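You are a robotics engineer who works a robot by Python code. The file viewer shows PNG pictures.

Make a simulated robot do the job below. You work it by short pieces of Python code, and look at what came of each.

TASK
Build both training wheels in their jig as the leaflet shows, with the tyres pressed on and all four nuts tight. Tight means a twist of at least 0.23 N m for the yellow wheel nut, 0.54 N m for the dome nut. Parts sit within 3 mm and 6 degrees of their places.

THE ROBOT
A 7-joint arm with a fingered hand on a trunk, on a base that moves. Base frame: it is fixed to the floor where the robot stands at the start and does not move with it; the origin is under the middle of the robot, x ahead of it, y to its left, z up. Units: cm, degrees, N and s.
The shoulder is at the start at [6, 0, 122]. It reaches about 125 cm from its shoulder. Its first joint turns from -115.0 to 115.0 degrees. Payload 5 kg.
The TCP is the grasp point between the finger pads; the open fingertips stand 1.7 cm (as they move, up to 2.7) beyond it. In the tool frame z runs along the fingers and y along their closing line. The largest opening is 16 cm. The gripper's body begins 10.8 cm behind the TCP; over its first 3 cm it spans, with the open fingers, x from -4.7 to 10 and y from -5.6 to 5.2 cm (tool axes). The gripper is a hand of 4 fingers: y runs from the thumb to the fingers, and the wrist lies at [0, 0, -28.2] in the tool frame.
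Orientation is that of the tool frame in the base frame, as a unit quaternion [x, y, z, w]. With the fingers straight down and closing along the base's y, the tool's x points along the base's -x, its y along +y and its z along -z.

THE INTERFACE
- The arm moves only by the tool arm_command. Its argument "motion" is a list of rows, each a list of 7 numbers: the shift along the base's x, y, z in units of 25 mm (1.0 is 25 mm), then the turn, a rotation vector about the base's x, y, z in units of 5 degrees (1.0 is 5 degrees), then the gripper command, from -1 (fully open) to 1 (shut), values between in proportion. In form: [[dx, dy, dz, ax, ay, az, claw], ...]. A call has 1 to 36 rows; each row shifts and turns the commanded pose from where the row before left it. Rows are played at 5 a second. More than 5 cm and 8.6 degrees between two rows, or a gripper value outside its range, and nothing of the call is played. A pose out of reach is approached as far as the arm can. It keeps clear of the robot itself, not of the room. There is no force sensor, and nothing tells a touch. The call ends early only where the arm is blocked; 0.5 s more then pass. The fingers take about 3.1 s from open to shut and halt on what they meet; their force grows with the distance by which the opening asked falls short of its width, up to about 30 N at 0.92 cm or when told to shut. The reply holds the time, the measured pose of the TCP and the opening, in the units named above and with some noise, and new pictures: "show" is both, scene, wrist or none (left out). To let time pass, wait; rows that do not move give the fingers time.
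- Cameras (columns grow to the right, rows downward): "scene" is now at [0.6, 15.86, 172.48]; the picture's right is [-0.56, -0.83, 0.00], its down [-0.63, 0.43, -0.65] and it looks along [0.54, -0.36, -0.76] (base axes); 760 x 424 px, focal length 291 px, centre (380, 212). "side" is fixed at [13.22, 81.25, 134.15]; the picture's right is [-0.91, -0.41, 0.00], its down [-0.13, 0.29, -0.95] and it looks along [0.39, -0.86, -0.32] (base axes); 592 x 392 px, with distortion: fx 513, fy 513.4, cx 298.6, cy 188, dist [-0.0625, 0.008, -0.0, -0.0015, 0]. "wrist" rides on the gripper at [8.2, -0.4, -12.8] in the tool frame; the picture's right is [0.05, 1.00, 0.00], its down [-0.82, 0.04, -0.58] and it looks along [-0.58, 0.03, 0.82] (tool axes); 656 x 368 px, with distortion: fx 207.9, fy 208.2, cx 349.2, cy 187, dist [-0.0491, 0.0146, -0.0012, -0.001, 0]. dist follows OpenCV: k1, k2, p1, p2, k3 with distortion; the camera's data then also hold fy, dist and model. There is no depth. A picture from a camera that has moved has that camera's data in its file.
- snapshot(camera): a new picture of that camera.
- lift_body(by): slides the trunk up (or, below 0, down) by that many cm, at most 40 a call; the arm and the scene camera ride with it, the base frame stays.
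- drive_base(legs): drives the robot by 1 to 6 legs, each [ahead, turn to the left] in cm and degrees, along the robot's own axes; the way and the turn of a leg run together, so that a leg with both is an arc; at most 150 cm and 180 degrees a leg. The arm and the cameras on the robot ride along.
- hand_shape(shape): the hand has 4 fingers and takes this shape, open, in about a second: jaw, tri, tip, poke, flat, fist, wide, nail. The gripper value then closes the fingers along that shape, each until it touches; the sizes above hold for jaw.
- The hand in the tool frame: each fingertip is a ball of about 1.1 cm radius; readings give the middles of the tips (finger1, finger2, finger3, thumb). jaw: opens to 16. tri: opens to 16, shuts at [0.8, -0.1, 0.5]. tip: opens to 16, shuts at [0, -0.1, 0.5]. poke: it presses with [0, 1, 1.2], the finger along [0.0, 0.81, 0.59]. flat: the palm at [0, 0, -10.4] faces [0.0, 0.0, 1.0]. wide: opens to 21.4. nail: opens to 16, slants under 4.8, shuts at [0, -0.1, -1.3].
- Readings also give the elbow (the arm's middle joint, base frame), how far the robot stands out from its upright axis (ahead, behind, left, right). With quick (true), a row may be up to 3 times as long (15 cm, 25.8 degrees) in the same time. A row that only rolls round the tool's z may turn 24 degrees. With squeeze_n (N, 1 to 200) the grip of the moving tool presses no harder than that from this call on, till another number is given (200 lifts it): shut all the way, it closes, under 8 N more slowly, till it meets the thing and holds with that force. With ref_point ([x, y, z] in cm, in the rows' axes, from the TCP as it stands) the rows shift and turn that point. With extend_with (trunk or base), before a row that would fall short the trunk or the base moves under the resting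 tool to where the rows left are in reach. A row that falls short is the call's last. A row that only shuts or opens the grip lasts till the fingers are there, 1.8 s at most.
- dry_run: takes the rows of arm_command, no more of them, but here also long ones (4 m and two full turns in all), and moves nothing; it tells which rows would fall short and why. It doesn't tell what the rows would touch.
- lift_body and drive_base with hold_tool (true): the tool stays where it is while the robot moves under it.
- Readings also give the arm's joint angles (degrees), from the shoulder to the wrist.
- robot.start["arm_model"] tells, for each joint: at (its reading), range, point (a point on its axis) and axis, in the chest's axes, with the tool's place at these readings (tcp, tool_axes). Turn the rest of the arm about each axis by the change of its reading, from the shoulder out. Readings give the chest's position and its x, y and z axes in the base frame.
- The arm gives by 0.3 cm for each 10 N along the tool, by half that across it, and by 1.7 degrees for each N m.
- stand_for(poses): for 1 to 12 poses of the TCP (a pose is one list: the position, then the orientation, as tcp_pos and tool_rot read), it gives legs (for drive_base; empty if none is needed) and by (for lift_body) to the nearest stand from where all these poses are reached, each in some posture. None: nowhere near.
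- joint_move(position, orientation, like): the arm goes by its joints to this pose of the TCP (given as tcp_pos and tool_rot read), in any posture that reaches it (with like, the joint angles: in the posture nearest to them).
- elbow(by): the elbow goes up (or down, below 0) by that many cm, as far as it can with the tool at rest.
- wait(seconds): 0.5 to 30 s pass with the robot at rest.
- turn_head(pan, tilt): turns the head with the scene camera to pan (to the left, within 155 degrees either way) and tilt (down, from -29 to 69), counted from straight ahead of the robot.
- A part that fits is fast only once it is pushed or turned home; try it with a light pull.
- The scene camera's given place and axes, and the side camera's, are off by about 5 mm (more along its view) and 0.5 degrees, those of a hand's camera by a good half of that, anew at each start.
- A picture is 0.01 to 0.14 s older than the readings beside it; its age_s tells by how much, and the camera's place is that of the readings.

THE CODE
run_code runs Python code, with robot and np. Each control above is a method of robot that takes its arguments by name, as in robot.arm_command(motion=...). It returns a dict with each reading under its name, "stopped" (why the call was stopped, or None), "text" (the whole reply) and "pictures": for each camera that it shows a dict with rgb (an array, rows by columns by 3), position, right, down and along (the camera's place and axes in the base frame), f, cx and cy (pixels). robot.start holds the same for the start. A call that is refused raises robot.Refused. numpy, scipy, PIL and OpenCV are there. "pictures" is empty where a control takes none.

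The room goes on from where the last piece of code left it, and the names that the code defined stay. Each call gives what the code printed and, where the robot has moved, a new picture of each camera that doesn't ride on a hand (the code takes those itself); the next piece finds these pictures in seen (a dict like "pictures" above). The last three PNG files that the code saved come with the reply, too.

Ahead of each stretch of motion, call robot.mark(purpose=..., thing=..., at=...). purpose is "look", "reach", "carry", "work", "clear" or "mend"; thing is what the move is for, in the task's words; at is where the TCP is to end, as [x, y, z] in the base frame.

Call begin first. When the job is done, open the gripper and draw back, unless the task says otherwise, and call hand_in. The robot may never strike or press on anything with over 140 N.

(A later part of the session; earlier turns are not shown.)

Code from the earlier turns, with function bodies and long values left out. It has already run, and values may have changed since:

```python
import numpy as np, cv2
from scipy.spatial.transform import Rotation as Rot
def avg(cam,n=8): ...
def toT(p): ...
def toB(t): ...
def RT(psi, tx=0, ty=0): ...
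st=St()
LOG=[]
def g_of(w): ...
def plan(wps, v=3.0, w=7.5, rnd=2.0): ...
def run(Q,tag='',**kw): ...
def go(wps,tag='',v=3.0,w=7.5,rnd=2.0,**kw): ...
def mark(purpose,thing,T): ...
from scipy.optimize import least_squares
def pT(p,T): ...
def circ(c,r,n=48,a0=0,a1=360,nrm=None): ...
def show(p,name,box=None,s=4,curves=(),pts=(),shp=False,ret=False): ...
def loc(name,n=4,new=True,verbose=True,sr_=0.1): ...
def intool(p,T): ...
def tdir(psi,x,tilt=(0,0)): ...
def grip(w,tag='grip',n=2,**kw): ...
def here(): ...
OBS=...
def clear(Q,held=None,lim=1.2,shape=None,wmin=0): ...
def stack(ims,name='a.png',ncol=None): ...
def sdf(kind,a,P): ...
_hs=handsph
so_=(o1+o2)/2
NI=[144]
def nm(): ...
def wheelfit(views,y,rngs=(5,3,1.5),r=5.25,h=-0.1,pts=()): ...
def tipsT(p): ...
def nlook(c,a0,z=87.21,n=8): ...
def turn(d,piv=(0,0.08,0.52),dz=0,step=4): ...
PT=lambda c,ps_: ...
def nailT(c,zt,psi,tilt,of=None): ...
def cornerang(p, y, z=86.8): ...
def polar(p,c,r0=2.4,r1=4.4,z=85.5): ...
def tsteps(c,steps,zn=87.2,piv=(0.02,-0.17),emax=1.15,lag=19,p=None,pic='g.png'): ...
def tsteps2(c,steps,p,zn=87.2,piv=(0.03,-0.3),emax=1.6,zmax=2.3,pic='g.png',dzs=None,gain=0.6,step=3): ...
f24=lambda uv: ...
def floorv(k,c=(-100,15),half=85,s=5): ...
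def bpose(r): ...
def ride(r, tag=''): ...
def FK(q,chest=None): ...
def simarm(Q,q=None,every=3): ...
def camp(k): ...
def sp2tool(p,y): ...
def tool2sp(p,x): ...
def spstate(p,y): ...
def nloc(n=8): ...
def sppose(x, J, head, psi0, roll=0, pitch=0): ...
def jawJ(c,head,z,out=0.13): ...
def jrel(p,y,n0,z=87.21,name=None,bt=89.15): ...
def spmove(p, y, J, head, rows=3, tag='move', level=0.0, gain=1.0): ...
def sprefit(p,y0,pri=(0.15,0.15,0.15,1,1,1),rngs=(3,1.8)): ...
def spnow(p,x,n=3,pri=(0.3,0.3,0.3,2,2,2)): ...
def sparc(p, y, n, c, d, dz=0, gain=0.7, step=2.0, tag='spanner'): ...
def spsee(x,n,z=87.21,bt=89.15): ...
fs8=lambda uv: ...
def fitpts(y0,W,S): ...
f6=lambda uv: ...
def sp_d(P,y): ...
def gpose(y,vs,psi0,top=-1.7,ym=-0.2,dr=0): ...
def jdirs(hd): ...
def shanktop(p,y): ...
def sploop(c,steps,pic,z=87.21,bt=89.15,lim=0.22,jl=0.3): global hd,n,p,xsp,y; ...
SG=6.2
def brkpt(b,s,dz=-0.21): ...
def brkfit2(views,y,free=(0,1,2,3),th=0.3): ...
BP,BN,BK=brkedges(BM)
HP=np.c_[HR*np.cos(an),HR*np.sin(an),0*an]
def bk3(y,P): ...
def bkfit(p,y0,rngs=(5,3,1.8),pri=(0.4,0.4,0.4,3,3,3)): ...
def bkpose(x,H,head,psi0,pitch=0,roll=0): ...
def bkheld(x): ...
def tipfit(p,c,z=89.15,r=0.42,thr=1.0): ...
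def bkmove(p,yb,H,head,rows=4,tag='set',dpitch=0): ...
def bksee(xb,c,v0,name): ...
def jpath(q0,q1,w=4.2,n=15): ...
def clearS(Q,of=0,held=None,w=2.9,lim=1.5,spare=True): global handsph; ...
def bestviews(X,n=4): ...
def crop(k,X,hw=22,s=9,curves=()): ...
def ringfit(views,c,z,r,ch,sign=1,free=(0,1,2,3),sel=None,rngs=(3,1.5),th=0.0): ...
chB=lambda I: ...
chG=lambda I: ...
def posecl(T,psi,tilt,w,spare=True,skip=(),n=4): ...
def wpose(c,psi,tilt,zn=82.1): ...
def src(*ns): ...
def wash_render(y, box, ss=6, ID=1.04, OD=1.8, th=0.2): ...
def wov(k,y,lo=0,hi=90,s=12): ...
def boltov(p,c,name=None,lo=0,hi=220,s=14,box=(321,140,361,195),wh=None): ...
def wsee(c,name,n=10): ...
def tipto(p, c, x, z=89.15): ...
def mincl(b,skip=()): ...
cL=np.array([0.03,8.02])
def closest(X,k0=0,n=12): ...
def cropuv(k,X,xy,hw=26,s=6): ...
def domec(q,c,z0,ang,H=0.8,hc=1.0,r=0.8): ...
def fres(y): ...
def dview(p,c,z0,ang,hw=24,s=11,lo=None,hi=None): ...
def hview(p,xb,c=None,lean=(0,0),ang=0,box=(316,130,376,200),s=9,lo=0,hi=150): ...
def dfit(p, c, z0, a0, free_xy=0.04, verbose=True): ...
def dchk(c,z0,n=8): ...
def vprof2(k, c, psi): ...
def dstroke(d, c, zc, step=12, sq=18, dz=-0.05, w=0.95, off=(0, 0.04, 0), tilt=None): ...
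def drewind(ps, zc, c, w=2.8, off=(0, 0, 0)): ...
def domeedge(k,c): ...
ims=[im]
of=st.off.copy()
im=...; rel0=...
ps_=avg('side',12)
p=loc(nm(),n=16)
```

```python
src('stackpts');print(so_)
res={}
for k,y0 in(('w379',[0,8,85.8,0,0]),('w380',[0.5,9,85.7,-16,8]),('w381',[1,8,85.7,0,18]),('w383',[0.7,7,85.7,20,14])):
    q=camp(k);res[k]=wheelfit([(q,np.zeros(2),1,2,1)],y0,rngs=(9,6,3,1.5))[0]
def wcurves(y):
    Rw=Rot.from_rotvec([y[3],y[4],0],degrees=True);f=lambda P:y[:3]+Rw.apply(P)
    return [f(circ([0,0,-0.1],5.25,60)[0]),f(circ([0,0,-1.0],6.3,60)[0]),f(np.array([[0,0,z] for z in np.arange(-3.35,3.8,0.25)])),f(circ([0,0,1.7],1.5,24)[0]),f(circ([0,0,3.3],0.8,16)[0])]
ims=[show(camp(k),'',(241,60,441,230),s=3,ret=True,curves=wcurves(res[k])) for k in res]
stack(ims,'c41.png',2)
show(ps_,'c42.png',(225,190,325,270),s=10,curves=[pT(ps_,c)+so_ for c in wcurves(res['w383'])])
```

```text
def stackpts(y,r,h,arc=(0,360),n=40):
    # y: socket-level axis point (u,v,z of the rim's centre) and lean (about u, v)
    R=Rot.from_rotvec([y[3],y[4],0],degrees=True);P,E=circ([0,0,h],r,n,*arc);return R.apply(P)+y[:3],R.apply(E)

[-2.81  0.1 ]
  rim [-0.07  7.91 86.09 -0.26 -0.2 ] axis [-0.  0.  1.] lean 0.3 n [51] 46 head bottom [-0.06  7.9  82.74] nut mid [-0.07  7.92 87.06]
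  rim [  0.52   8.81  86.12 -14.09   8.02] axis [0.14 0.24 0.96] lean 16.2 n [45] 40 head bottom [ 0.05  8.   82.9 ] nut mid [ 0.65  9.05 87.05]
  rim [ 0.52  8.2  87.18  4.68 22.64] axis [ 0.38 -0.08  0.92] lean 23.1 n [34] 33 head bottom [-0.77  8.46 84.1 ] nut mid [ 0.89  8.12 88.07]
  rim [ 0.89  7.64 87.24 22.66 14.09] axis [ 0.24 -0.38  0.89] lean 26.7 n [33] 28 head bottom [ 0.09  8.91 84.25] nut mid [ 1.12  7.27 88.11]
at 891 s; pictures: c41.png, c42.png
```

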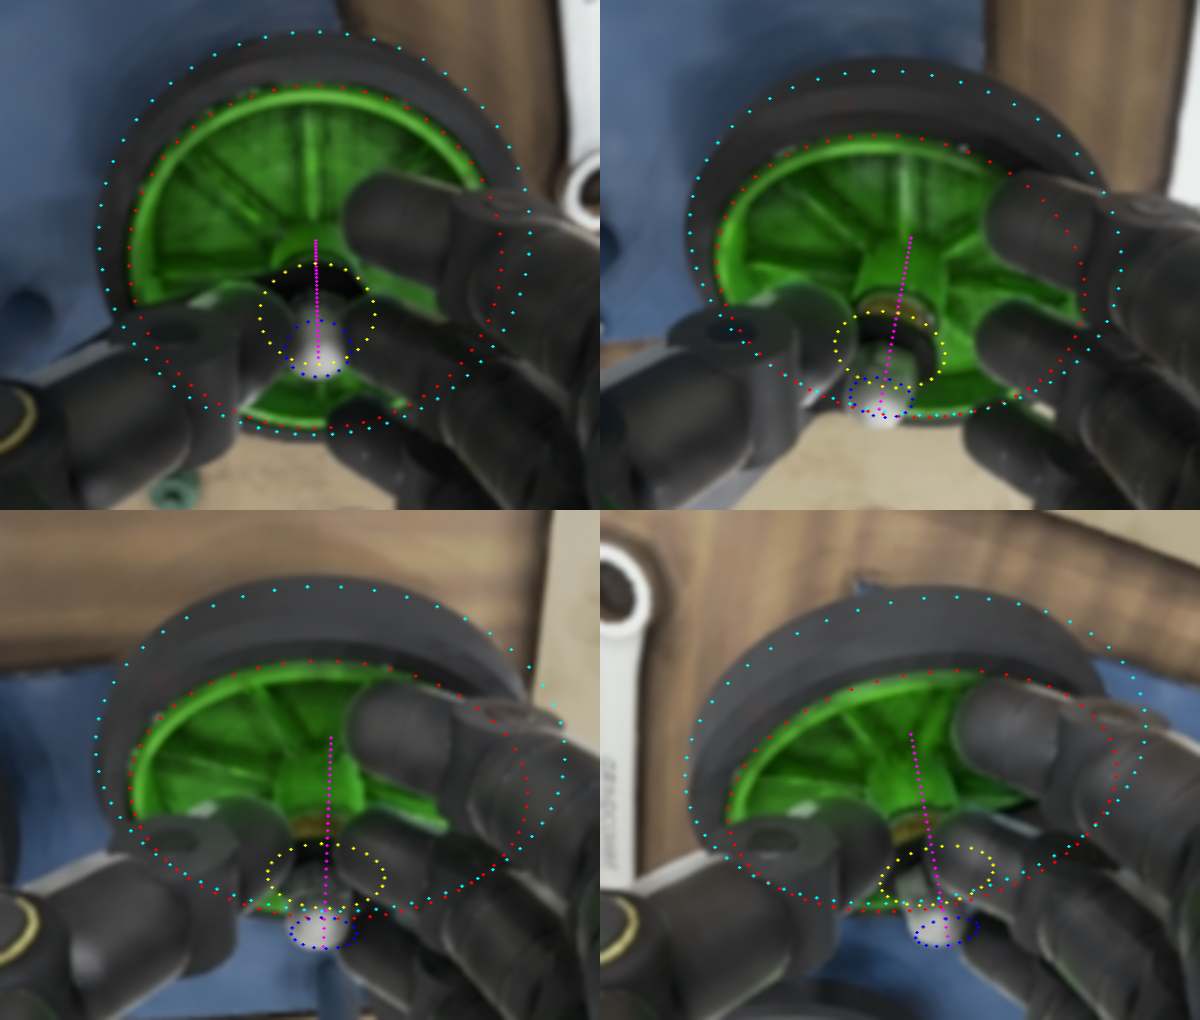

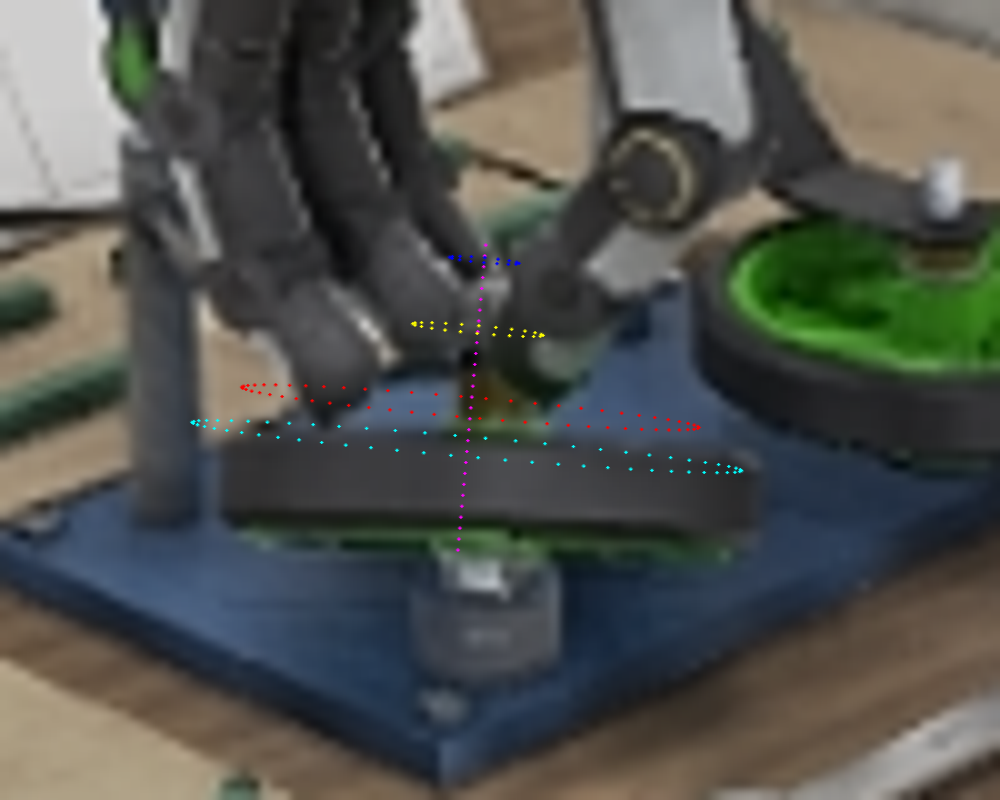

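```python
mark('mend','left wheel and bracket',here()+[0,0,6])
h0=here();Q=np.array([np.r_[h0+[0,0,dz],st.psi,st.tilt,g_of(w)] for dz,w in((0.15,1.6),(0.3,2.4),(0.45,3.2),(0.9,3.4),(1.8,3.4),(3.0,3.4),(4.4,3.4),(5.5,3.4),(6.0,3.4))])
run(Q,'up')
p=loc(nm(),n=16);show(p,'c43.png',(200,20,500,280),s=4,shp=True)
ps_=avg('side',12);show(ps_,'c44.png',(215,165,345,275),s=8,shp=True)
```

```text
up t 893.4 T [-0.    7.93 95.46] err [-0.07  0.    0.65] rot [-0.11 -0.   -0.24] w 3.25 j7 -27.4 
 loc w384 n 136 med 0.08 dv [-0.05  0.02 -0.02 -0.04 -0.03  0.  ] sd [0.07 0.03 0.04] tool [ 0.14  7.8  95.4 ] off [ 0.07 -0.13  0.59] roff [-0.09  0.07 -0.33]
at 893 s; pictures: scene, side, c43.png, c44.png
```

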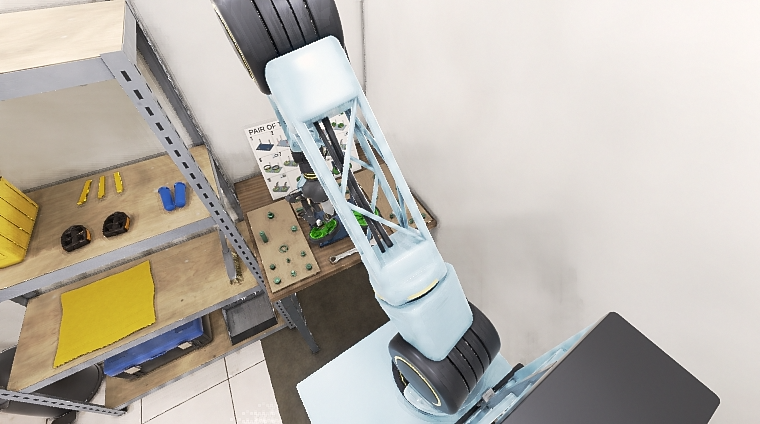

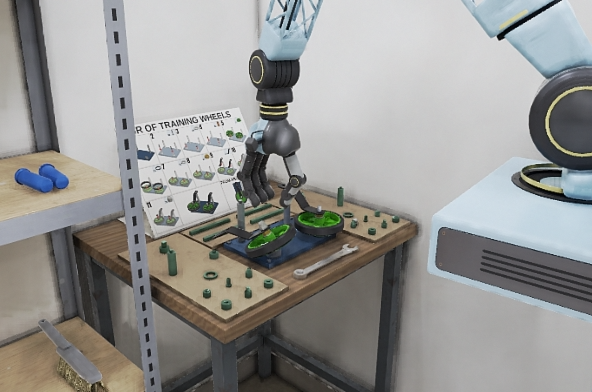

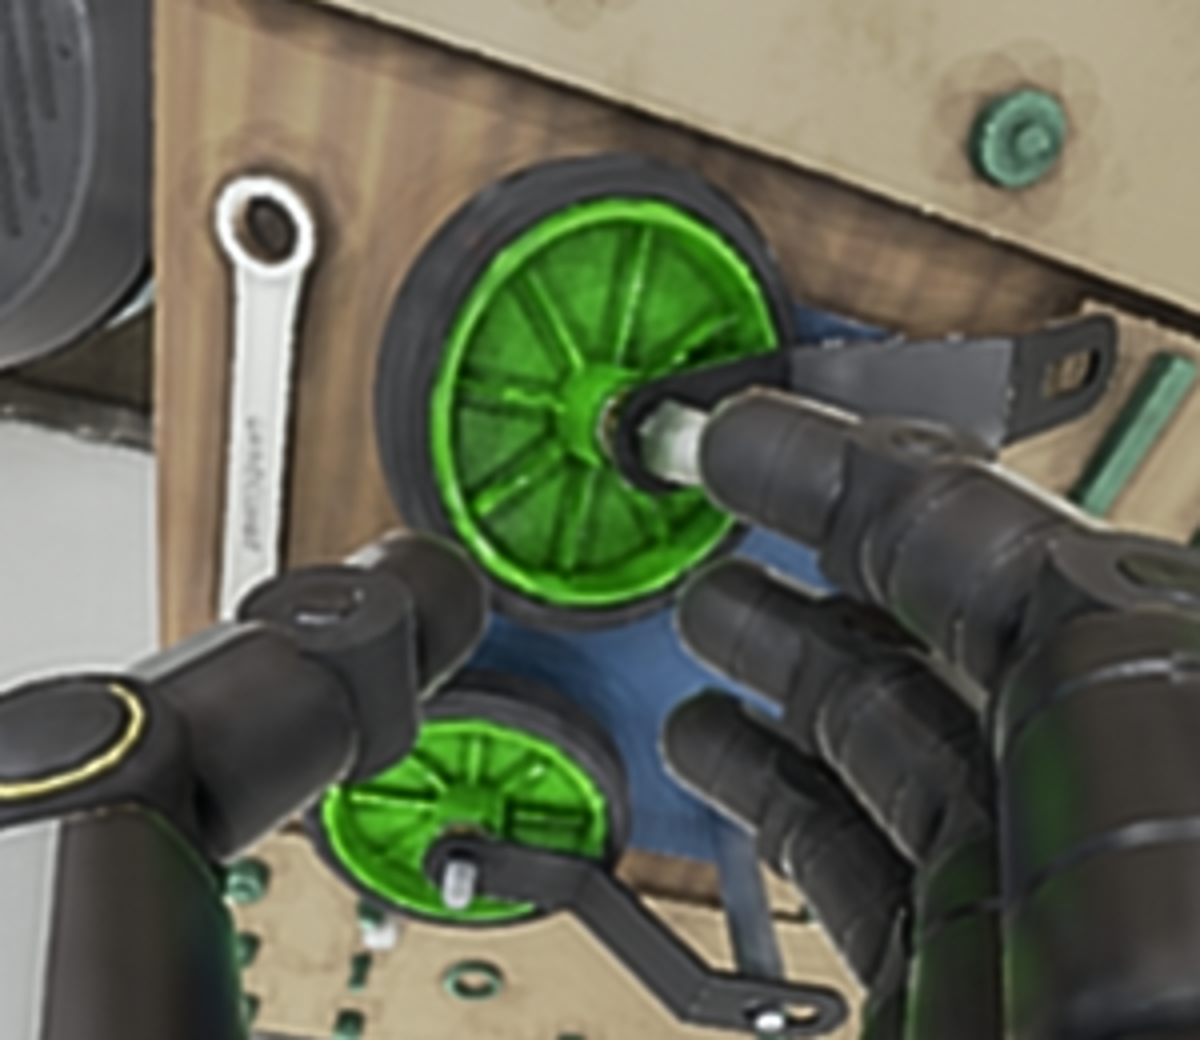

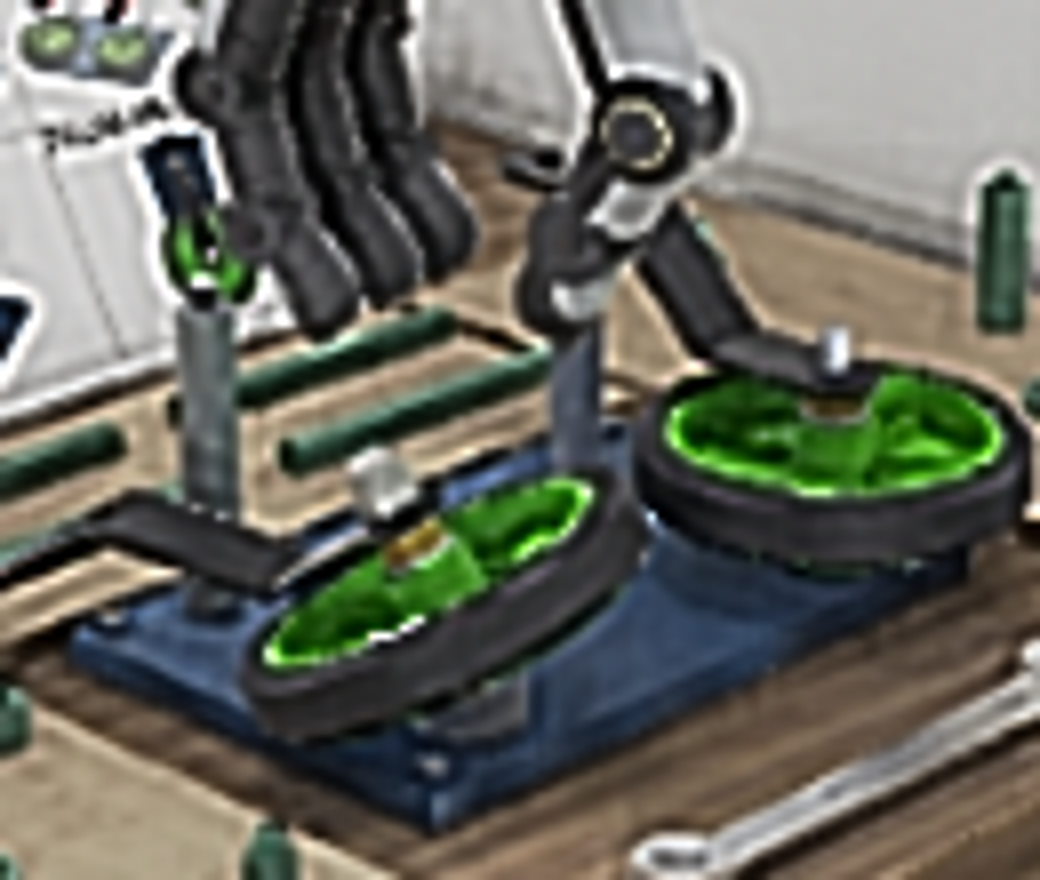

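```python
yW,ax=wheelfit([(p,np.zeros(2),1,2,1),(ps_,so_,1,2,0.6)],[1.5,8.7,85.9,-11,24],rngs=(9,6,3,1.5))
print(SG,BP.shape,BP[BK==0].max(0),BP[BK==0].min(0))
H0=yW[:3]+ax*1.42;print('hole',H0)
def bky(H,ax,head):
    z=np.array(ax);x=np.array([np.cos(np.radians(head)),np.sin(np.radians(head)),0]);x=x-z*(x@z)/1;x/=np.linalg.norm(x);return np.r_[H,np.degrees(Rot.from_matrix(np.c_[x,np.cross(z,x),z]).as_rotvec())]
yb0=bky(H0,ax,25)
stack([show(p,'',(280,40,490,190),s=4,ret=True,shp=True,curves=wcurves(yW)[:3:2]+[bk3(yb0,BP)]),show(ps_,'',(205,195,310,270),s=8,ret=True,shp=True,curves=[pT(ps_,c)+so_ for c in wcurves(yW)[:3:2]+[bk3(yb0,BP)]])],'c45.png',1)
```

```text
rim [  1.06   8.64  86.19 -12.7   23.55] axis [0.4  0.21 0.89] lean 26.8 n [77, 88] 150 head bottom [-0.27  7.92 83.2 ] nut mid [ 1.44  8.84 87.06]
6.2 (78, 3) [14.17  1.5   4.04] [-1.5 -1.5  0. ]
hole [ 1.62  8.94 87.46]
at 893 s; pictures: c45.png
```

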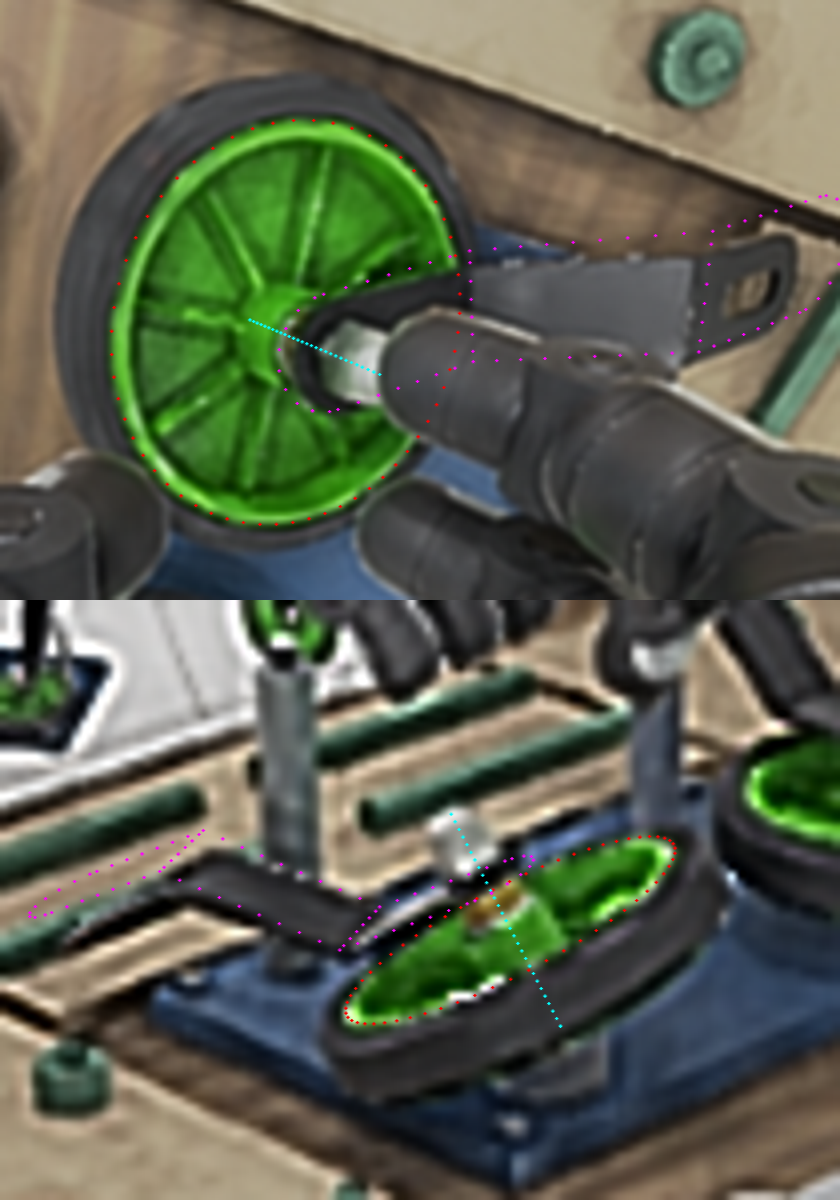

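```python
W=lambda xy:np.array([280,40])+(np.array(xy)+.5)/4-.5
S=lambda xy:np.array([205,195])+(np.array([xy[0],xy[1]-600])+.5)/8-.5
pw=[([4.46,1.5,0],W((468,270))),([8.64,1.5,4.04],W((697,260))),([8.64,-1.5,4.04],W((683,374))),([-1.5,0,0],W((297,370)))]
pS=[([8.64,1.5,4.04],S((182,884))),([8.64,-1.5,4.04],S((215,853))),([4.46,1.5,0],S((345,948))),([14.17,0,4.04],S((62,938)))]
f=lambda y:np.r_[np.ravel([pT(p,bk3(y,[a]))[0]-b for a,b in pw]),np.ravel([pT(ps_,bk3(y,[a]))[0]+so_-b for a,b in pS]),(y[:3]-H0)/0.15]
so=least_squares(f,yb0,loss='soft_l1');yb=so.x;print(so.fun.round(1))
yb=bkfit(p,yb,rngs=(3,1.8),pri=(0.15,0.15,0.15,2,2,2))
stack([show(p,'',(280,40,490,190),s=4,ret=True,shp=True,curves=[bk3(yb,BP)]),show(ps_,'',(205,195,310,270),s=8,ret=True,shp=True,curves=[pT(ps_,bk3(yb,BP))+so_])],'c46.png',1)
for s,z in((0,0),(4.46,0),(6.2,1.68),(8.64,4.04),(11.19,4.04),(14.17,4.04)): print(s,bk3(yb,[[s,0,z]])[0])
print([ (t[0],t[4]['t'],t[4].get('shape'),t[4]['width']) for t in LOG if 700<t[4]['t']<770][:60])
```

```text
[ 0.5 -0.2  0.2 -0.2 -0.6 -0.1 -0.8  0.2 -1.8  1.   0.2 -0.9 -0.   1.   0.7 -0.5  2.1 -0.1  0.4]
   hole [ 2.1   8.99 87.38] heading 18.0 pitch -34.1 roll -3.3 slot [12.98 12.82 84.43] grip in tool [ 1.4   7.93 10.42] n 30
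0 [ 2.1   8.99 87.38]
4.46 [ 5.61 10.13 84.87]
6.2 [ 7.84 10.98 85.28]
8.64 [10.97 12.17 85.86]
11.19 [12.98 12.82 84.43]
14.17 [15.32 13.58 82.76]
[('test', 700.5, 'nail', 1.36), ('lift', 702.1, 'nail', 1.36), ('to nut', 705.6, 'nail', 1.36), ('move', 706.9, 'nail', 1.36), ('move', 708.0, 'nail', 1.36), ('move', 709.0, 'nail', 1.36), ('spanner', 709.8, 'nail', 1.34), ('spanner', 710.6, 'nail', 1.34), ('spanner', 711.5, 'nail', 1.34), ('spanner', 712.2, 'nail', 1.34), ('spanner', 713.1, 'nail', 1.34), ('spanner', 714.0, 'nail', 1.34), ('spanner', 714.7, 'nail', 1.34), ('spanner', 715.5, 'nail', 1.34), ('move', 716.7, 'nail', 1.34), ('to home', 719.8, 'nail', 1.24), ('set', 721.2, 'nail', 1.24), ('grip', 723.0, 'nail', 2.69), ('to bracket', 726.7, 'nail', 4.0), ('down', 727.9, 'nail', 4.0), ('centre', 728.6, 'nail', 3.72), ('grip', 730.3, 'nail', 2.53), ('lift', 731.7, 'nail', 2.52), ('carry', 736.0, 'nail', 2.52), ('set', 737.4, 'nail', 2.52), ('set', 738.4, 'nail', 2.52), ('set', 739.7, 'nail', 2.46), ('grip', 741.8, 'nail', 4.13), ('up', 744.1, 'nail', 4.13), ('unwind', 750.8, 'nail', 4.14), ('to bracket', 753.1, 'nail', 4.14), ('down', 754.4, 'nail', 3.86), ('grip', 756.1, 'nail', 2.52), ('lift', 757.6, 'nail', 2.49), ('carry', 761.9, 'nail', 2.49), ('set', 763.1, 'nail', 2.49), ('set', 764.1, 'nail', 1.89), ('release', 765.4, 'nail', 4.65), ('to washer', 768.8, 'nail', 2.78), ('down', 769.9, 'nail', 2.69)]
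at 893 s; pictures: c46.png
```

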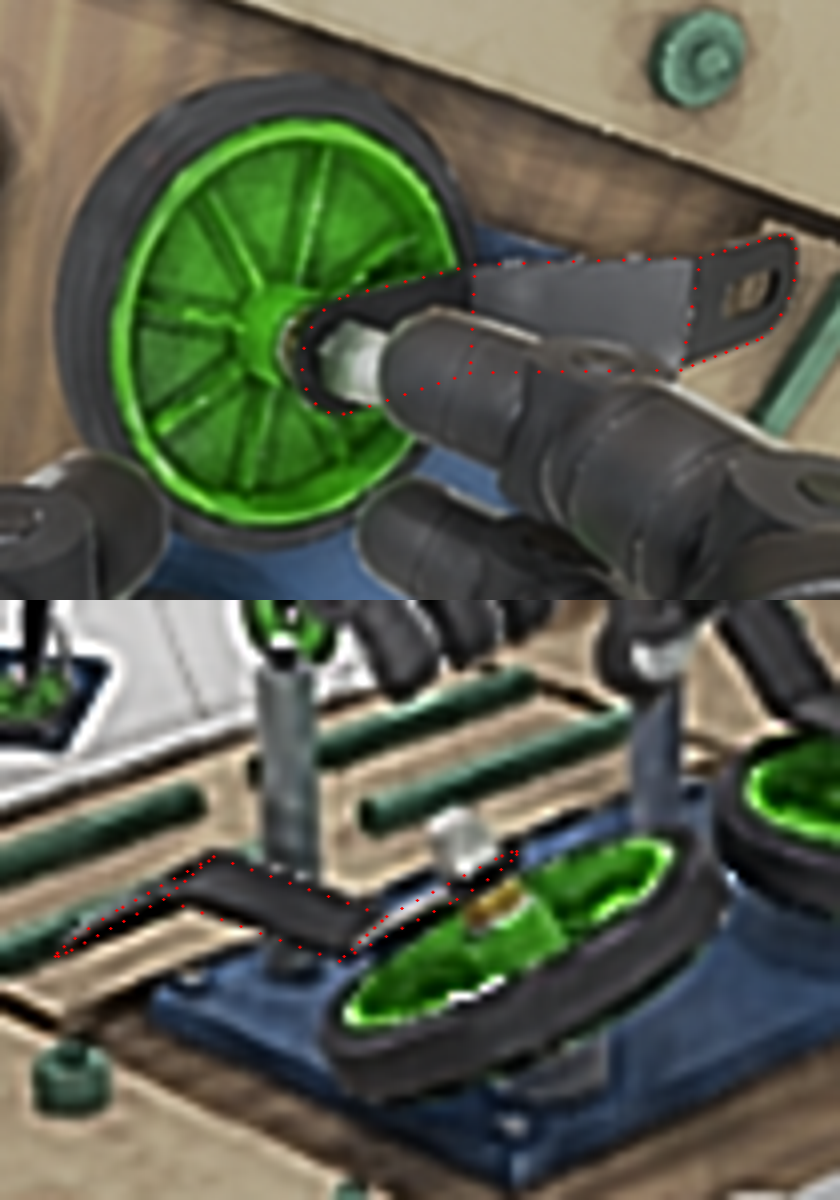

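```python
OBS0=dict(OBS)
for k in('whlL','brkLj','boltL','ynutL','hubL','pegDL','wheelL','wheelR','tyreL','tyreR'): OBS.pop(k,None)
OBS['pegDL']=('cyl',[-3.01,18.52,0.78,83.0])
def mendcl(T,psi,tilt,w,C,ax,spare=False,shape='nail'):
    S=_hs(w,shape,spare);P=toT(toB(T)+RT(psi,*tilt).apply(S[:,:3]));d=P-C;h_=d@ax;r=np.linalg.norm(d-np.outer(h_,ax),axis=1)
    dw=np.hypot(np.maximum(r-6.3,0),np.maximum(np.maximum(h_+0.1,-2.2-h_),0))-S[:,3];dn=np.hypot(np.maximum(r-1.0,0),np.maximum(h_-3.8,0))-S[:,3]
    o={k:round(float((sdf(kd,a,P)-S[:,3]).min()),2) for k,(kd,a) in OBS.items()};o['wheel']=round(float(dw.min()),2);o['nut']=round(float(dn.min()),2)
    return sorted(o.items(),key=lambda a:a[1])[:4]
def slopept(s): return np.array([s,0,(s-4.46)*4.04/4.18])+0.15*np.array([0.695,0,-0.719])
xg=np.array([0,-0.2,-1.2])
for s in(5.3,5.6,5.9):
    G=bk3(yb,[slopept(s)])[0];T=G-tdir(18,xg,(-1,0));print(s,G,'open',mendcl(T,18,(-1,0),4.2,yW[:3],ax),'\n   shut',mendcl(T,18,(-1,0),2.8,yW[:3],ax,True))
def bkY(H,head,pitch,roll=0): return np.r_[H,np.degrees((Rot.from_rotvec([0,0,head],degrees=True)*Rot.from_rotvec([0,-pitch,0],degrees=True)*Rot.from_rotvec([roll,0,0],degrees=True)).as_rotvec())]
for hd,pt in((19,7),(10,7),(0,7),(0,0)):
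    y_=bkY([0,8.02,87.5],hd,pt);G=bk3(y_,[slopept(5.6)])[0];print(hd,pt,G,'slot',bk3(y_,[[11.19,0,4.04]])[0],mendcl(G-tdir(hd,xg,(-1,0)),hd,(-1,0),2.8,np.array([0,8,86.05]),np.array([0,0,1.]),True))
print(BP[BK==1].round(2)[-16:], HP.shape)
```

```text
5.3 [ 6.72 10.54 84.93] open [('wheel', 0.32), ('postL', 1.07), ('jig', 2.25), ('holdL', 2.98)] 
   shut [('wheel', 0.34), ('postL', 1.06), ('boardL', 1.39), ('pegDL', 2.13)]
5.6 [ 7.1  10.69 85.  ] open [('wheel', 0.65), ('postL', 0.69), ('jig', 2.32), ('holdL', 3.17)] 
   shut [('wheel', 0.63), ('postL', 0.68), ('boardL', 1.47), ('table', 2.32)]
5.9 [ 7.49 10.83 85.07] open [('postL', 0.32), ('wheel', 0.99), ('jig', 2.39), ('holdL', 3.28)] 
   shut [('postL', 0.31), ('wheel', 0.95), ('boardL', 1.54), ('brkLoPedL', 2.3)]
19 7 [ 5.24  9.82 89.18] slot [10.04 11.48 92.87] [('wheel', 2.17), ('postL', 2.9), ('nut', 3.84), ('pegDL', 3.89)]
10 7 [ 5.46  8.98 89.18] slot [10.45  9.86 92.87] [('wheel', 2.17), ('postL', 3.36), ('nut', 3.83), ('brkPinL', 4.53)]
0 7 [ 5.54  8.02 89.18] slot [10.61  8.02 92.87] [('wheel', 2.17), ('brkPinL', 3.81), ('nut', 3.83), ('postL', 4.01)]
0 0 [ 5.7   8.02 88.49] slot [11.19  8.02 91.54] [('wheel', 1.48), ('brkPinL', 3.1), ('postL', 3.86), ('brkLoPedL', 3.86)]
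[[ 4.46 -1.2   0.  ]
 [ 4.46 -0.72  0.  ]
 [ 4.46 -0.24  0.  ]
 [ 4.46  0.24  0.  ]
 [ 4.46  0.72  0.  ]
 [ 4.46  1.2   0.  ]
 [ 8.64 -1.2   4.04]
 [ 8.64 -0.72  4.04]
 [ 8.64 -0.24  4.04]
 [ 8.64  0.24  4.04]
 [ 8.64  0.72  4.04]
 [ 8.64  1.2   4.04]] (20, 3)
at 893 s; pictures: none, as the robot has not moved
```

```python
sG=5.55;ps,tl=18,(-1,0)
G=bk3(yb,[slopept(sG)])[0];Tg=G-tdir(ps,xg,tl);print(Tg)
mark('mend','left wheel and bracket',Tg)
of=st.off.copy()
Q=plan([(np.r_[Tg[:2]+[-1.0,0.5],95.6]-of,ps,None,tl)],v=2.5,w=8);clear(Q,lim=2.0)
run(Q,'over')
r=robot.hand_shape(shape='nail');st.shape='nail';st.g=-1;st.last=r
Q=plan([(Tg+[-0.8,0.4,10]-of,ps,8,tl),(Tg+[-0.2,0,6]-of,ps,4.6,tl),(Tg+[0,0,3.2]-of,ps,4.2,tl)],v=1.6,rnd=2);b=clear(Q+np.r_[of,0,0,0,0],lim=2.0)
if mincl(b)>0.5:
    run(Q,'down');p=loc(nm(),n=14);print(st.last['fingertips'])
    yW,ax=wheelfit([(p,np.zeros(2),1,2,1),(avg('side',6),so_,1,2,0.6)],yW,rngs=(3,1.5))
    yb1=bkfit(p,yb,rngs=(4,2.5,1.8),pri=(0.2,0.2,0.2,2,2,2))
    show(p,'c47.png',(250,20,450,250),s=5,shp=True,curves=[bk3(yb1,BP),wcurves(yW)[0]])
```

```text
[ 6.97 10.87 83.79]
  clear: {}
over t 896.6 T [ 5.98 11.77 95.49] err [0.08 0.27 0.48] rot [-0.3   0.27 -0.17] w 3.25 j7 -97.4 
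  clear: {'postL': (0.99, '97%', [0.0, -4.0, -2.0])}
down t 900.8 T [ 6.86 10.95 87.03] err [-0.03 -0.05  0.63] rot [-0.12  0.09 -0.28] w 4.71 j7 -97.6 
 loc w385 n 148 med 0.16 dv [-0.1  -0.06  0.07  0.07  0.01  0.07] sd [0.02 0.02 0.02] tool [ 7.04 10.96 87.02] off [ 0.15 -0.05  0.61] roff [-0.07  0.15 -0.28]
[[2.99, 12.23, -1.15], [0.05, 3.2, -1.24], [-3.0, 12.5, -1.46], [0.02, -3.71, -1.13]]
  rim [  1.05   8.59  86.15 -12.8   23.97] axis [0.4  0.22 0.89] lean 27.2 n [62, 85] 138 head bottom [-0.3   7.87 83.17] nut mid [ 1.44  8.8  87.01]
   hole [ 2.03  8.99 87.31] heading 18.1 pitch -33.5 roll -4.1 slot [12.9  12.92 84.5 ] grip in tool [-0.61 -0.21  1.89] n 58
at 901 s; pictures: scene, side, c47.png
```

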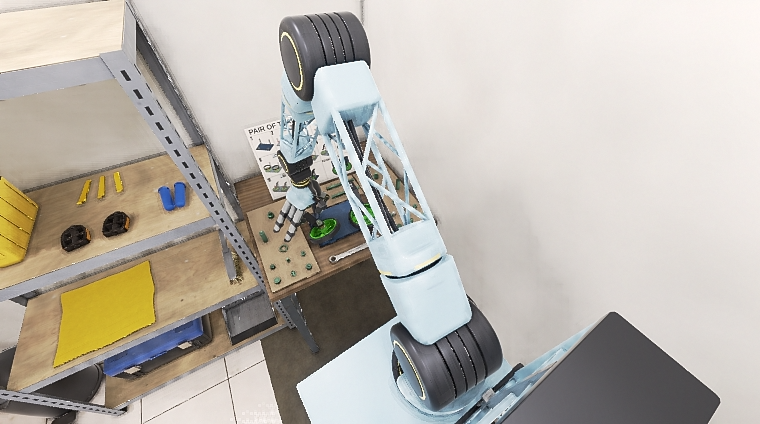

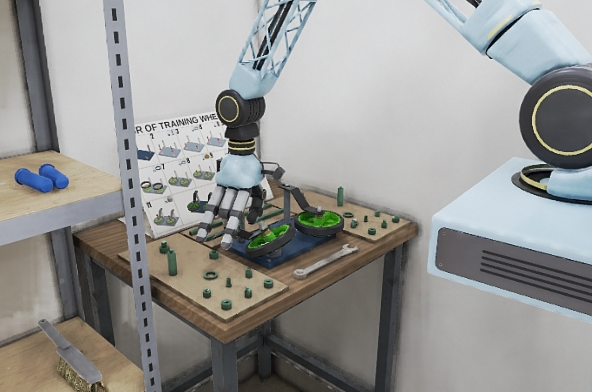

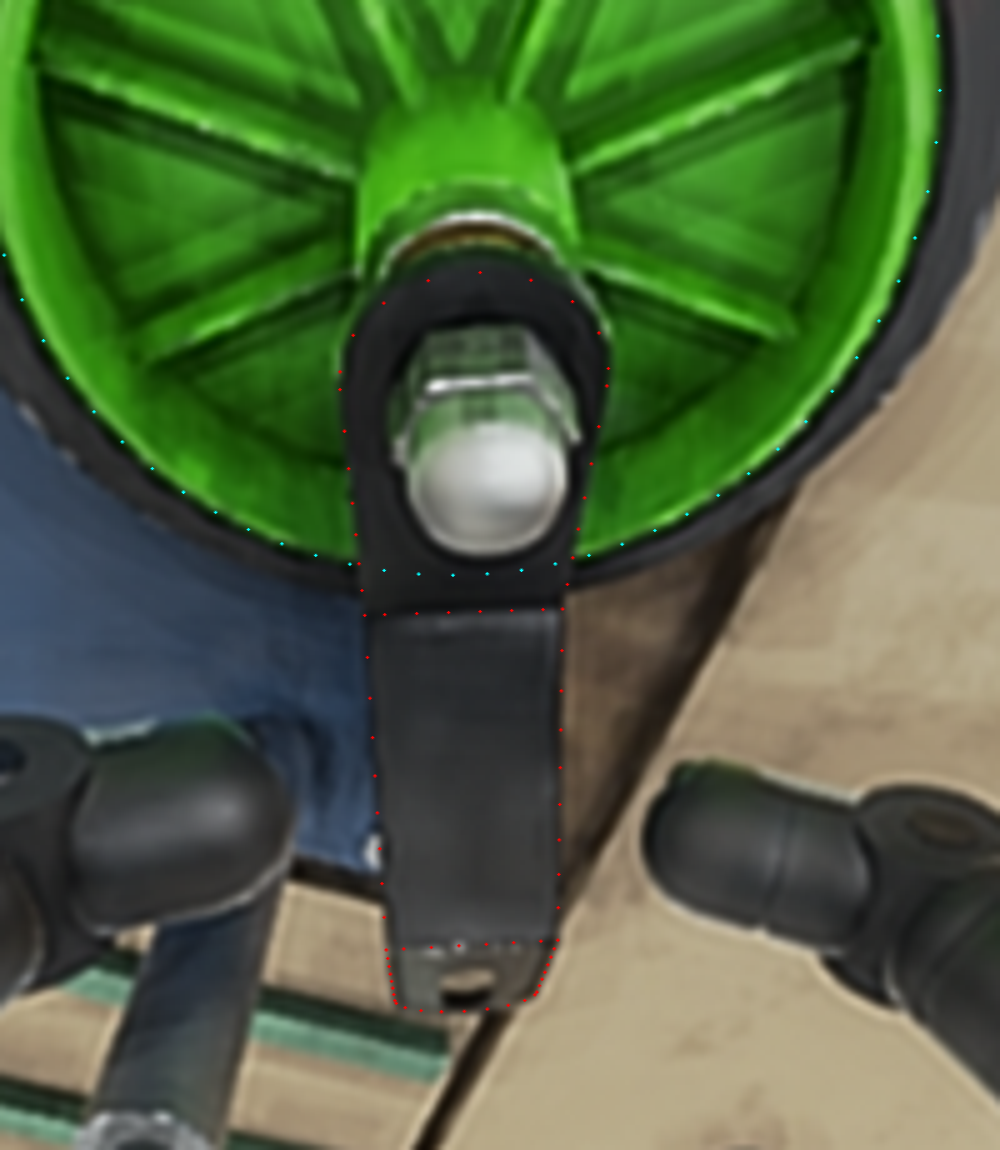

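```python
yb=yb1;Rb=Rot.from_rotvec(yb[3:],degrees=True);ey=Rb.apply([0,1,0]);ps=np.degrees(np.arctan2(ey[1],ey[0]))-90;tl=(-np.degrees(np.arcsin(ey[2]))-2.3,0);print(ps,tl)
xg=np.array([0,-0.2,-1.15]);G=bk3(yb,[slopept(sG)])[0];Tg=G-tdir(ps,xg,tl);print(mendcl(Tg,ps,tl,4.2,yW[:3],ax))
of=st.off.copy()
go([(Tg+[0,0,1.0]-of,ps,3.9,tl),(Tg-of,ps,3.9,tl)],'down',v=0.9,rnd=0.5)
p=loc(nm(),n=12);print(st.last['fingertips'])
yb1=bkfit(p,yb,rngs=(3,1.8),pri=(0.1,0.1,0.1,1,1,1));print('pinch point in tool',intool(p,bk3(yb1,[slopept(sG)])[0]))
show(p,'c48.png',(250,20,450,250),s=5,shp=True,curves=[bk3(yb1,BP),wcurves(yW)[0]])
```

```text
20.885598335469865 (np.float64(1.8371591774480853), 0)
[('postL', 0.68), ('wheel', 0.9), ('holdL', 2.38), ('jig', 2.51)]
down t 902.4 T [ 6.92 10.87 83.71] err [ 0.14 -0.03  0.5 ] rot [ 0.29 -0.11 -0.53] w 3.95 j7 -96.5 
 loc w386 n 117 med 0.10 dv [-0.03 -0.06 -0.08  0.01  0.    0.01] sd [0.02 0.03 0.02] tool [ 6.93 10.9  83.66] off [0.15 0.   0.45] roff [ 0.3  -0.06 -0.54]
[[2.99, 12.51, -1.45], [-0.03, 2.99, -1.23], [-3.05, 12.37, -1.51], [0.01, -3.16, -1.43]]
   hole [ 2.02  8.99 87.37] heading 18.3 pitch -33.4 roll -4.0 slot [12.88 12.94 84.57] grip in tool [-0.72 -0.22 -1.51] n 50
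pinch point in tool [ 0.03 -0.23 -1.37]
at 902 s; pictures: scene, side, c48.png
```

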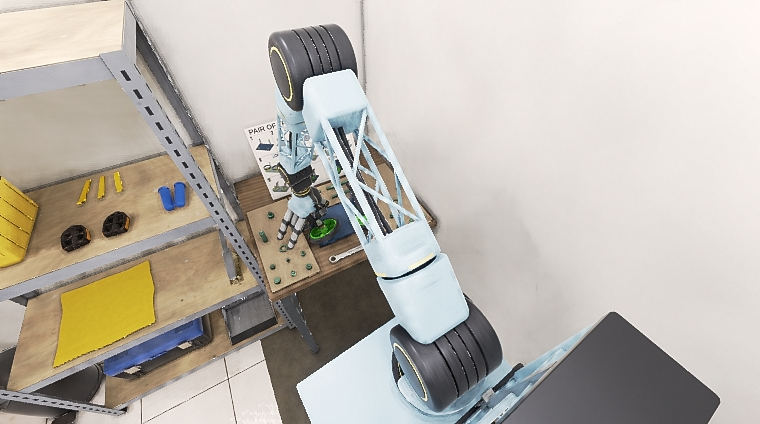

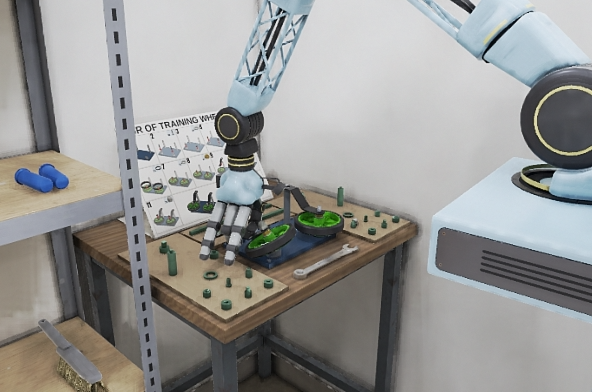

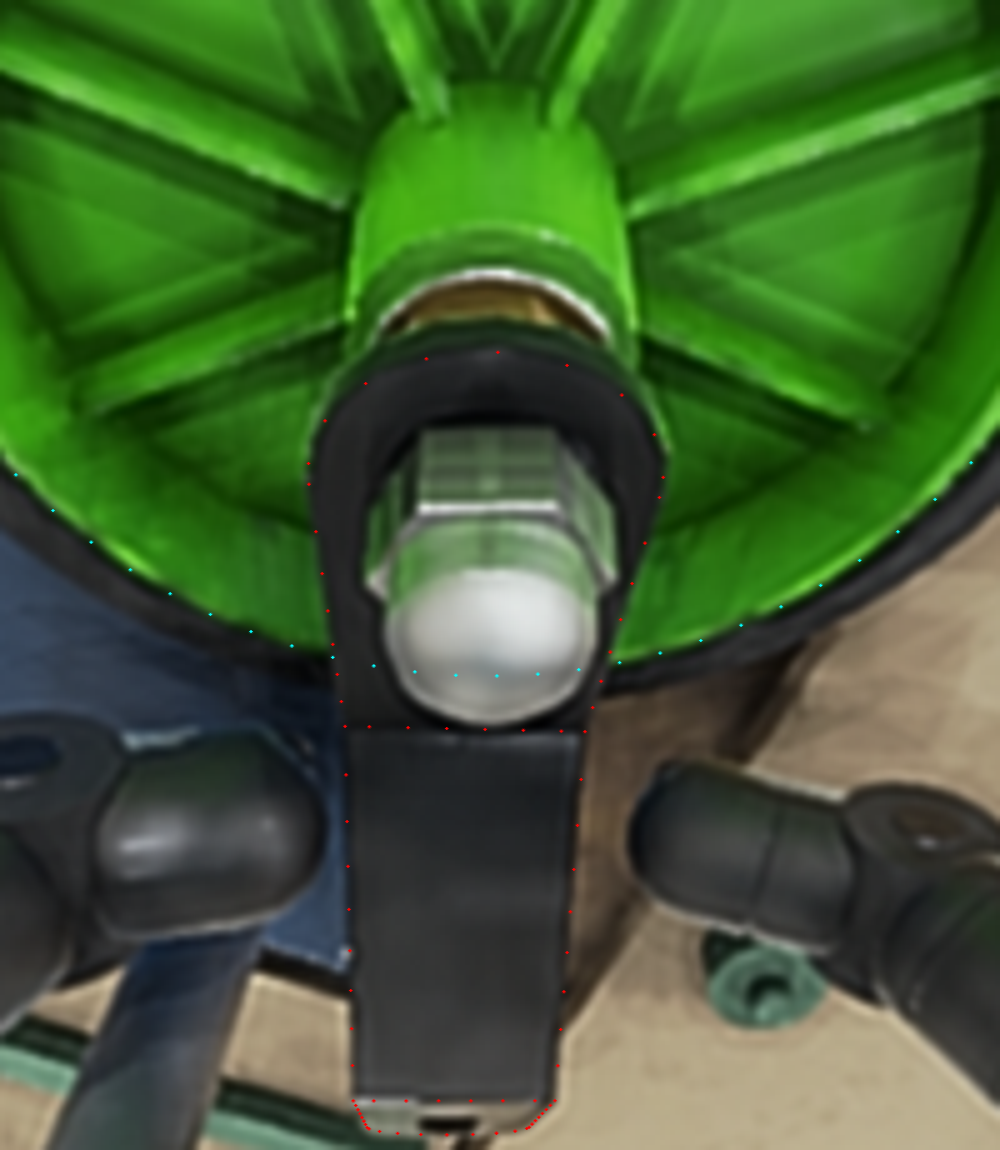

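```python
T1=here()+tdir(ps,(0,-0.12,-0.2),tl)
run(np.array([np.r_[T1,ps,tl,g_of(3.55)]]),'centre')
grip(0,n=3,squeeze_n=10)
p=loc(nm(),n=12);print(st.last['fingertips'])
yb=bkfit(p,yb1,rngs=(3,1.8),pri=(0.15,0.15,0.15,2,2,2));xg=intool(p,bk3(yb,[slopept(sG)])[0]);print('pinch point in tool',xg)
yW,ax=wheelfit([(p,np.zeros(2),1,2,1),(avg('side',6),so_,1,2,0.6)],yW,rngs=(3,1.5))
show(p,'c49.png',(250,20,450,250),s=4,shp=True,curves=[bk3(yb,BP),wcurves(yW)[0]])
```

```text
centre t 903.1 T [ 6.84 10.86 83.83] err [0.03 0.06 0.41] rot [-0.16  0.11  0.04] w 3.69 j7 -96.6 
grip t 904.8 T [ 6.94 10.91 83.79] err [0.12 0.12 0.37] rot [-0.01  0.03 -0.31] w 2.5 j7 -96.6 
  tips [0.01, 2.19, -1.19] [-0.02, -2.58, -1.35]
 loc w387 n 99 med 0.09 dv [ 0.03  0.02 -0.01  0.05 -0.    0.01] sd [0.02 0.03 0.02] tool [ 6.88 10.81 83.75] off [0.06 0.02 0.34] roff [ 0.05  0.09 -0.2 ]
[[2.97, 10.26, 0.08], [0.01, 2.19, -1.19], [-2.97, 10.39, 0.11], [-0.02, -2.58, -1.35]]
   hole [ 2.    8.91 87.41] heading 19.7 pitch -32.7 roll -2.6 slot [12.85 13.02 84.76] grip in tool [-0.78 -0.13 -1.54] n 29
pinch point in tool [-0.04 -0.14 -1.39]
  rim [  1.05   8.54  86.11 -11.47  23.92] axis [0.4  0.19 0.89] lean 26.5 n [58, 86] 137 head bottom [-0.3   7.89 83.11] nut mid [ 1.44  8.72 86.98]
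at 905 s; pictures: scene, side, c49.png
```

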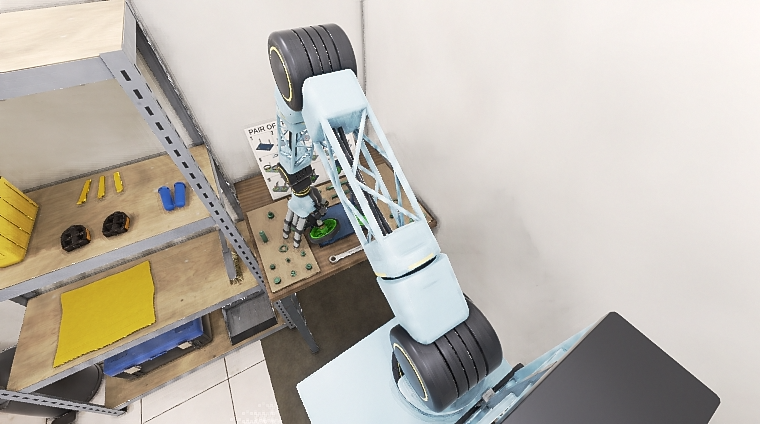

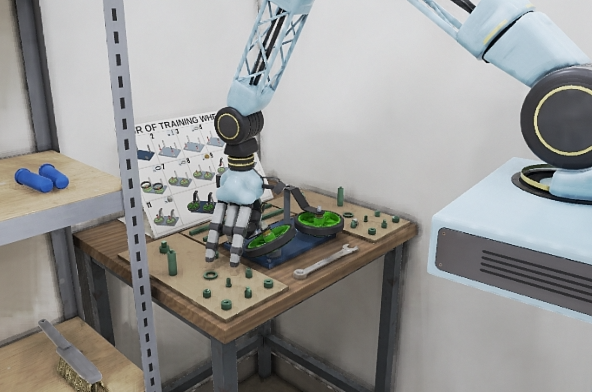

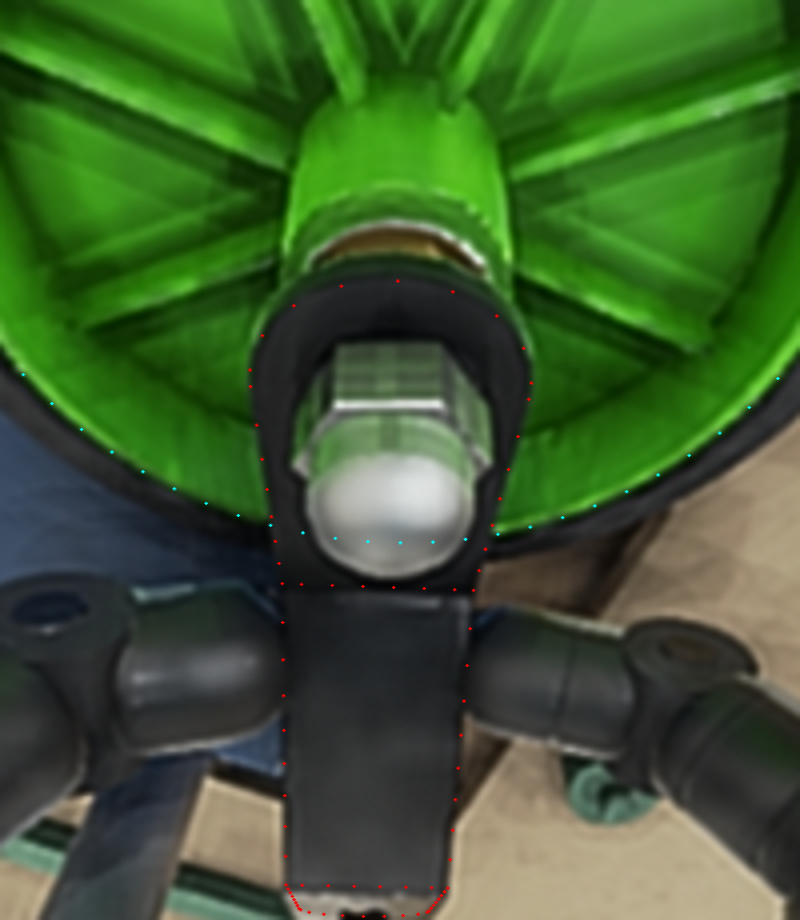

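```python
H0=yb[:3].copy();H1=np.array([0.03,8.02,87.5])
def Hpath(a):
    h_=H0+(H1-H0)*a;h_[2]+=0.10*4*a*(1-a);return h_
def gpt(H,head,pitch): return bk3(bkY(H,head,pitch),[slopept(sG)])[0]
def mendmove(keys,of,n):
    # keys: list of (H,head,pitch,tx,ty); first key is the present state
    K=np.array([np.r_[k[0],k[1:]] for k in keys]);sp=np.ones(n)
    if n>2: sp[0]=sp[-1]=0.5
    t=np.cumsum(sp)/sp.sum()*(len(K)-1);Q=[]
    for a in t:
        k=np.array([np.interp(a,np.arange(len(K)),K[:,j]) for j in range(7)]);tt=(k[5],k[6]);Q.append(np.r_[gpt(k[:3],k[3],k[4])-tdir(k[3]+dps,xg,tt)-of,k[3]+dps,tt,st.g])
    return np.array(Q)
def mendsee(yguess,yWg,name):
    global xg
    p=loc(nm(),n=10,verbose=False);y=bkfit(p,yguess,rngs=(6,4,2.5,1.8),pri=(0.3,0.3,0.3,4,4,4));x=intool(p,bk3(y,[slopept(sG)])[0]);print('  off',st.off,'pinch point in tool',x,st.last['fingertips'][1],st.last['fingertips'][3])
    sd=avg('side',8);w,ax=wheelfit([(p,np.zeros(2),1,2,1),(sd,so_,1,2,0.6)],yWg,rngs=(6,3,1.5))
    stack([show(p,'',(270,20,430,270),s=3,shp=True,ret=True,curves=[bk3(y,BP),wcurves(w)[0]]),show(sd,'',(215,180,315,275),s=7.8,shp=True,ret=True)],name);return p,y,w
hd=19.7;dps=st.psi-hd;print(gpt(H0,hd,-32.7),bk3(yb,[slopept(sG)])[0])
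Q=mendmove([(H0,hd,-32.7,st.tilt[0],0),(Hpath(0.08),hd,-24,st.tilt[0]-0.5,-2)],st.off*[1,1,1],4);print(Q[:,:3]-here())
run(Q,'lift')
p,yb,yW=mendsee(bkY(Hpath(0.08),hd,-24,-2),yW,'c50.png')
```

```text
[ 6.96 10.69 85.15] [ 6.95 10.73 85.15]
[[ 0.05 -0.03  0.14]
 [ 0.11 -0.01  0.42]
 [ 0.15  0.    0.71]
 [ 0.17  0.01  0.86]]
lift t 906.0 T [ 6.96 10.9  84.79] err [-0.03  0.1   0.51] rot [-0.1   0.05 -0.31] w 2.12 j7 -97.0 
   hole [ 1.85  8.92 87.4 ] heading 19.2 pitch -23.6 roll -3.1 slot [12.98 13.06 86.62] grip in tool [-0.79 -0.14 -1.53] n 52
  off [0.04 0.11 0.43] pinch point in tool [-0.07 -0.15 -1.29] [-0.04, 2.05, -1.17] [-0.07, -2.53, -1.43]
  rim [  1.04   8.55  86.07 -11.87  23.37] axis [0.39 0.2  0.9 ] lean 26.2 n [59, 90] 146 head bottom [-0.28  7.88 83.07] nut mid [ 1.42  8.74 86.94]
at 906 s; pictures: scene, side, c50.png
```

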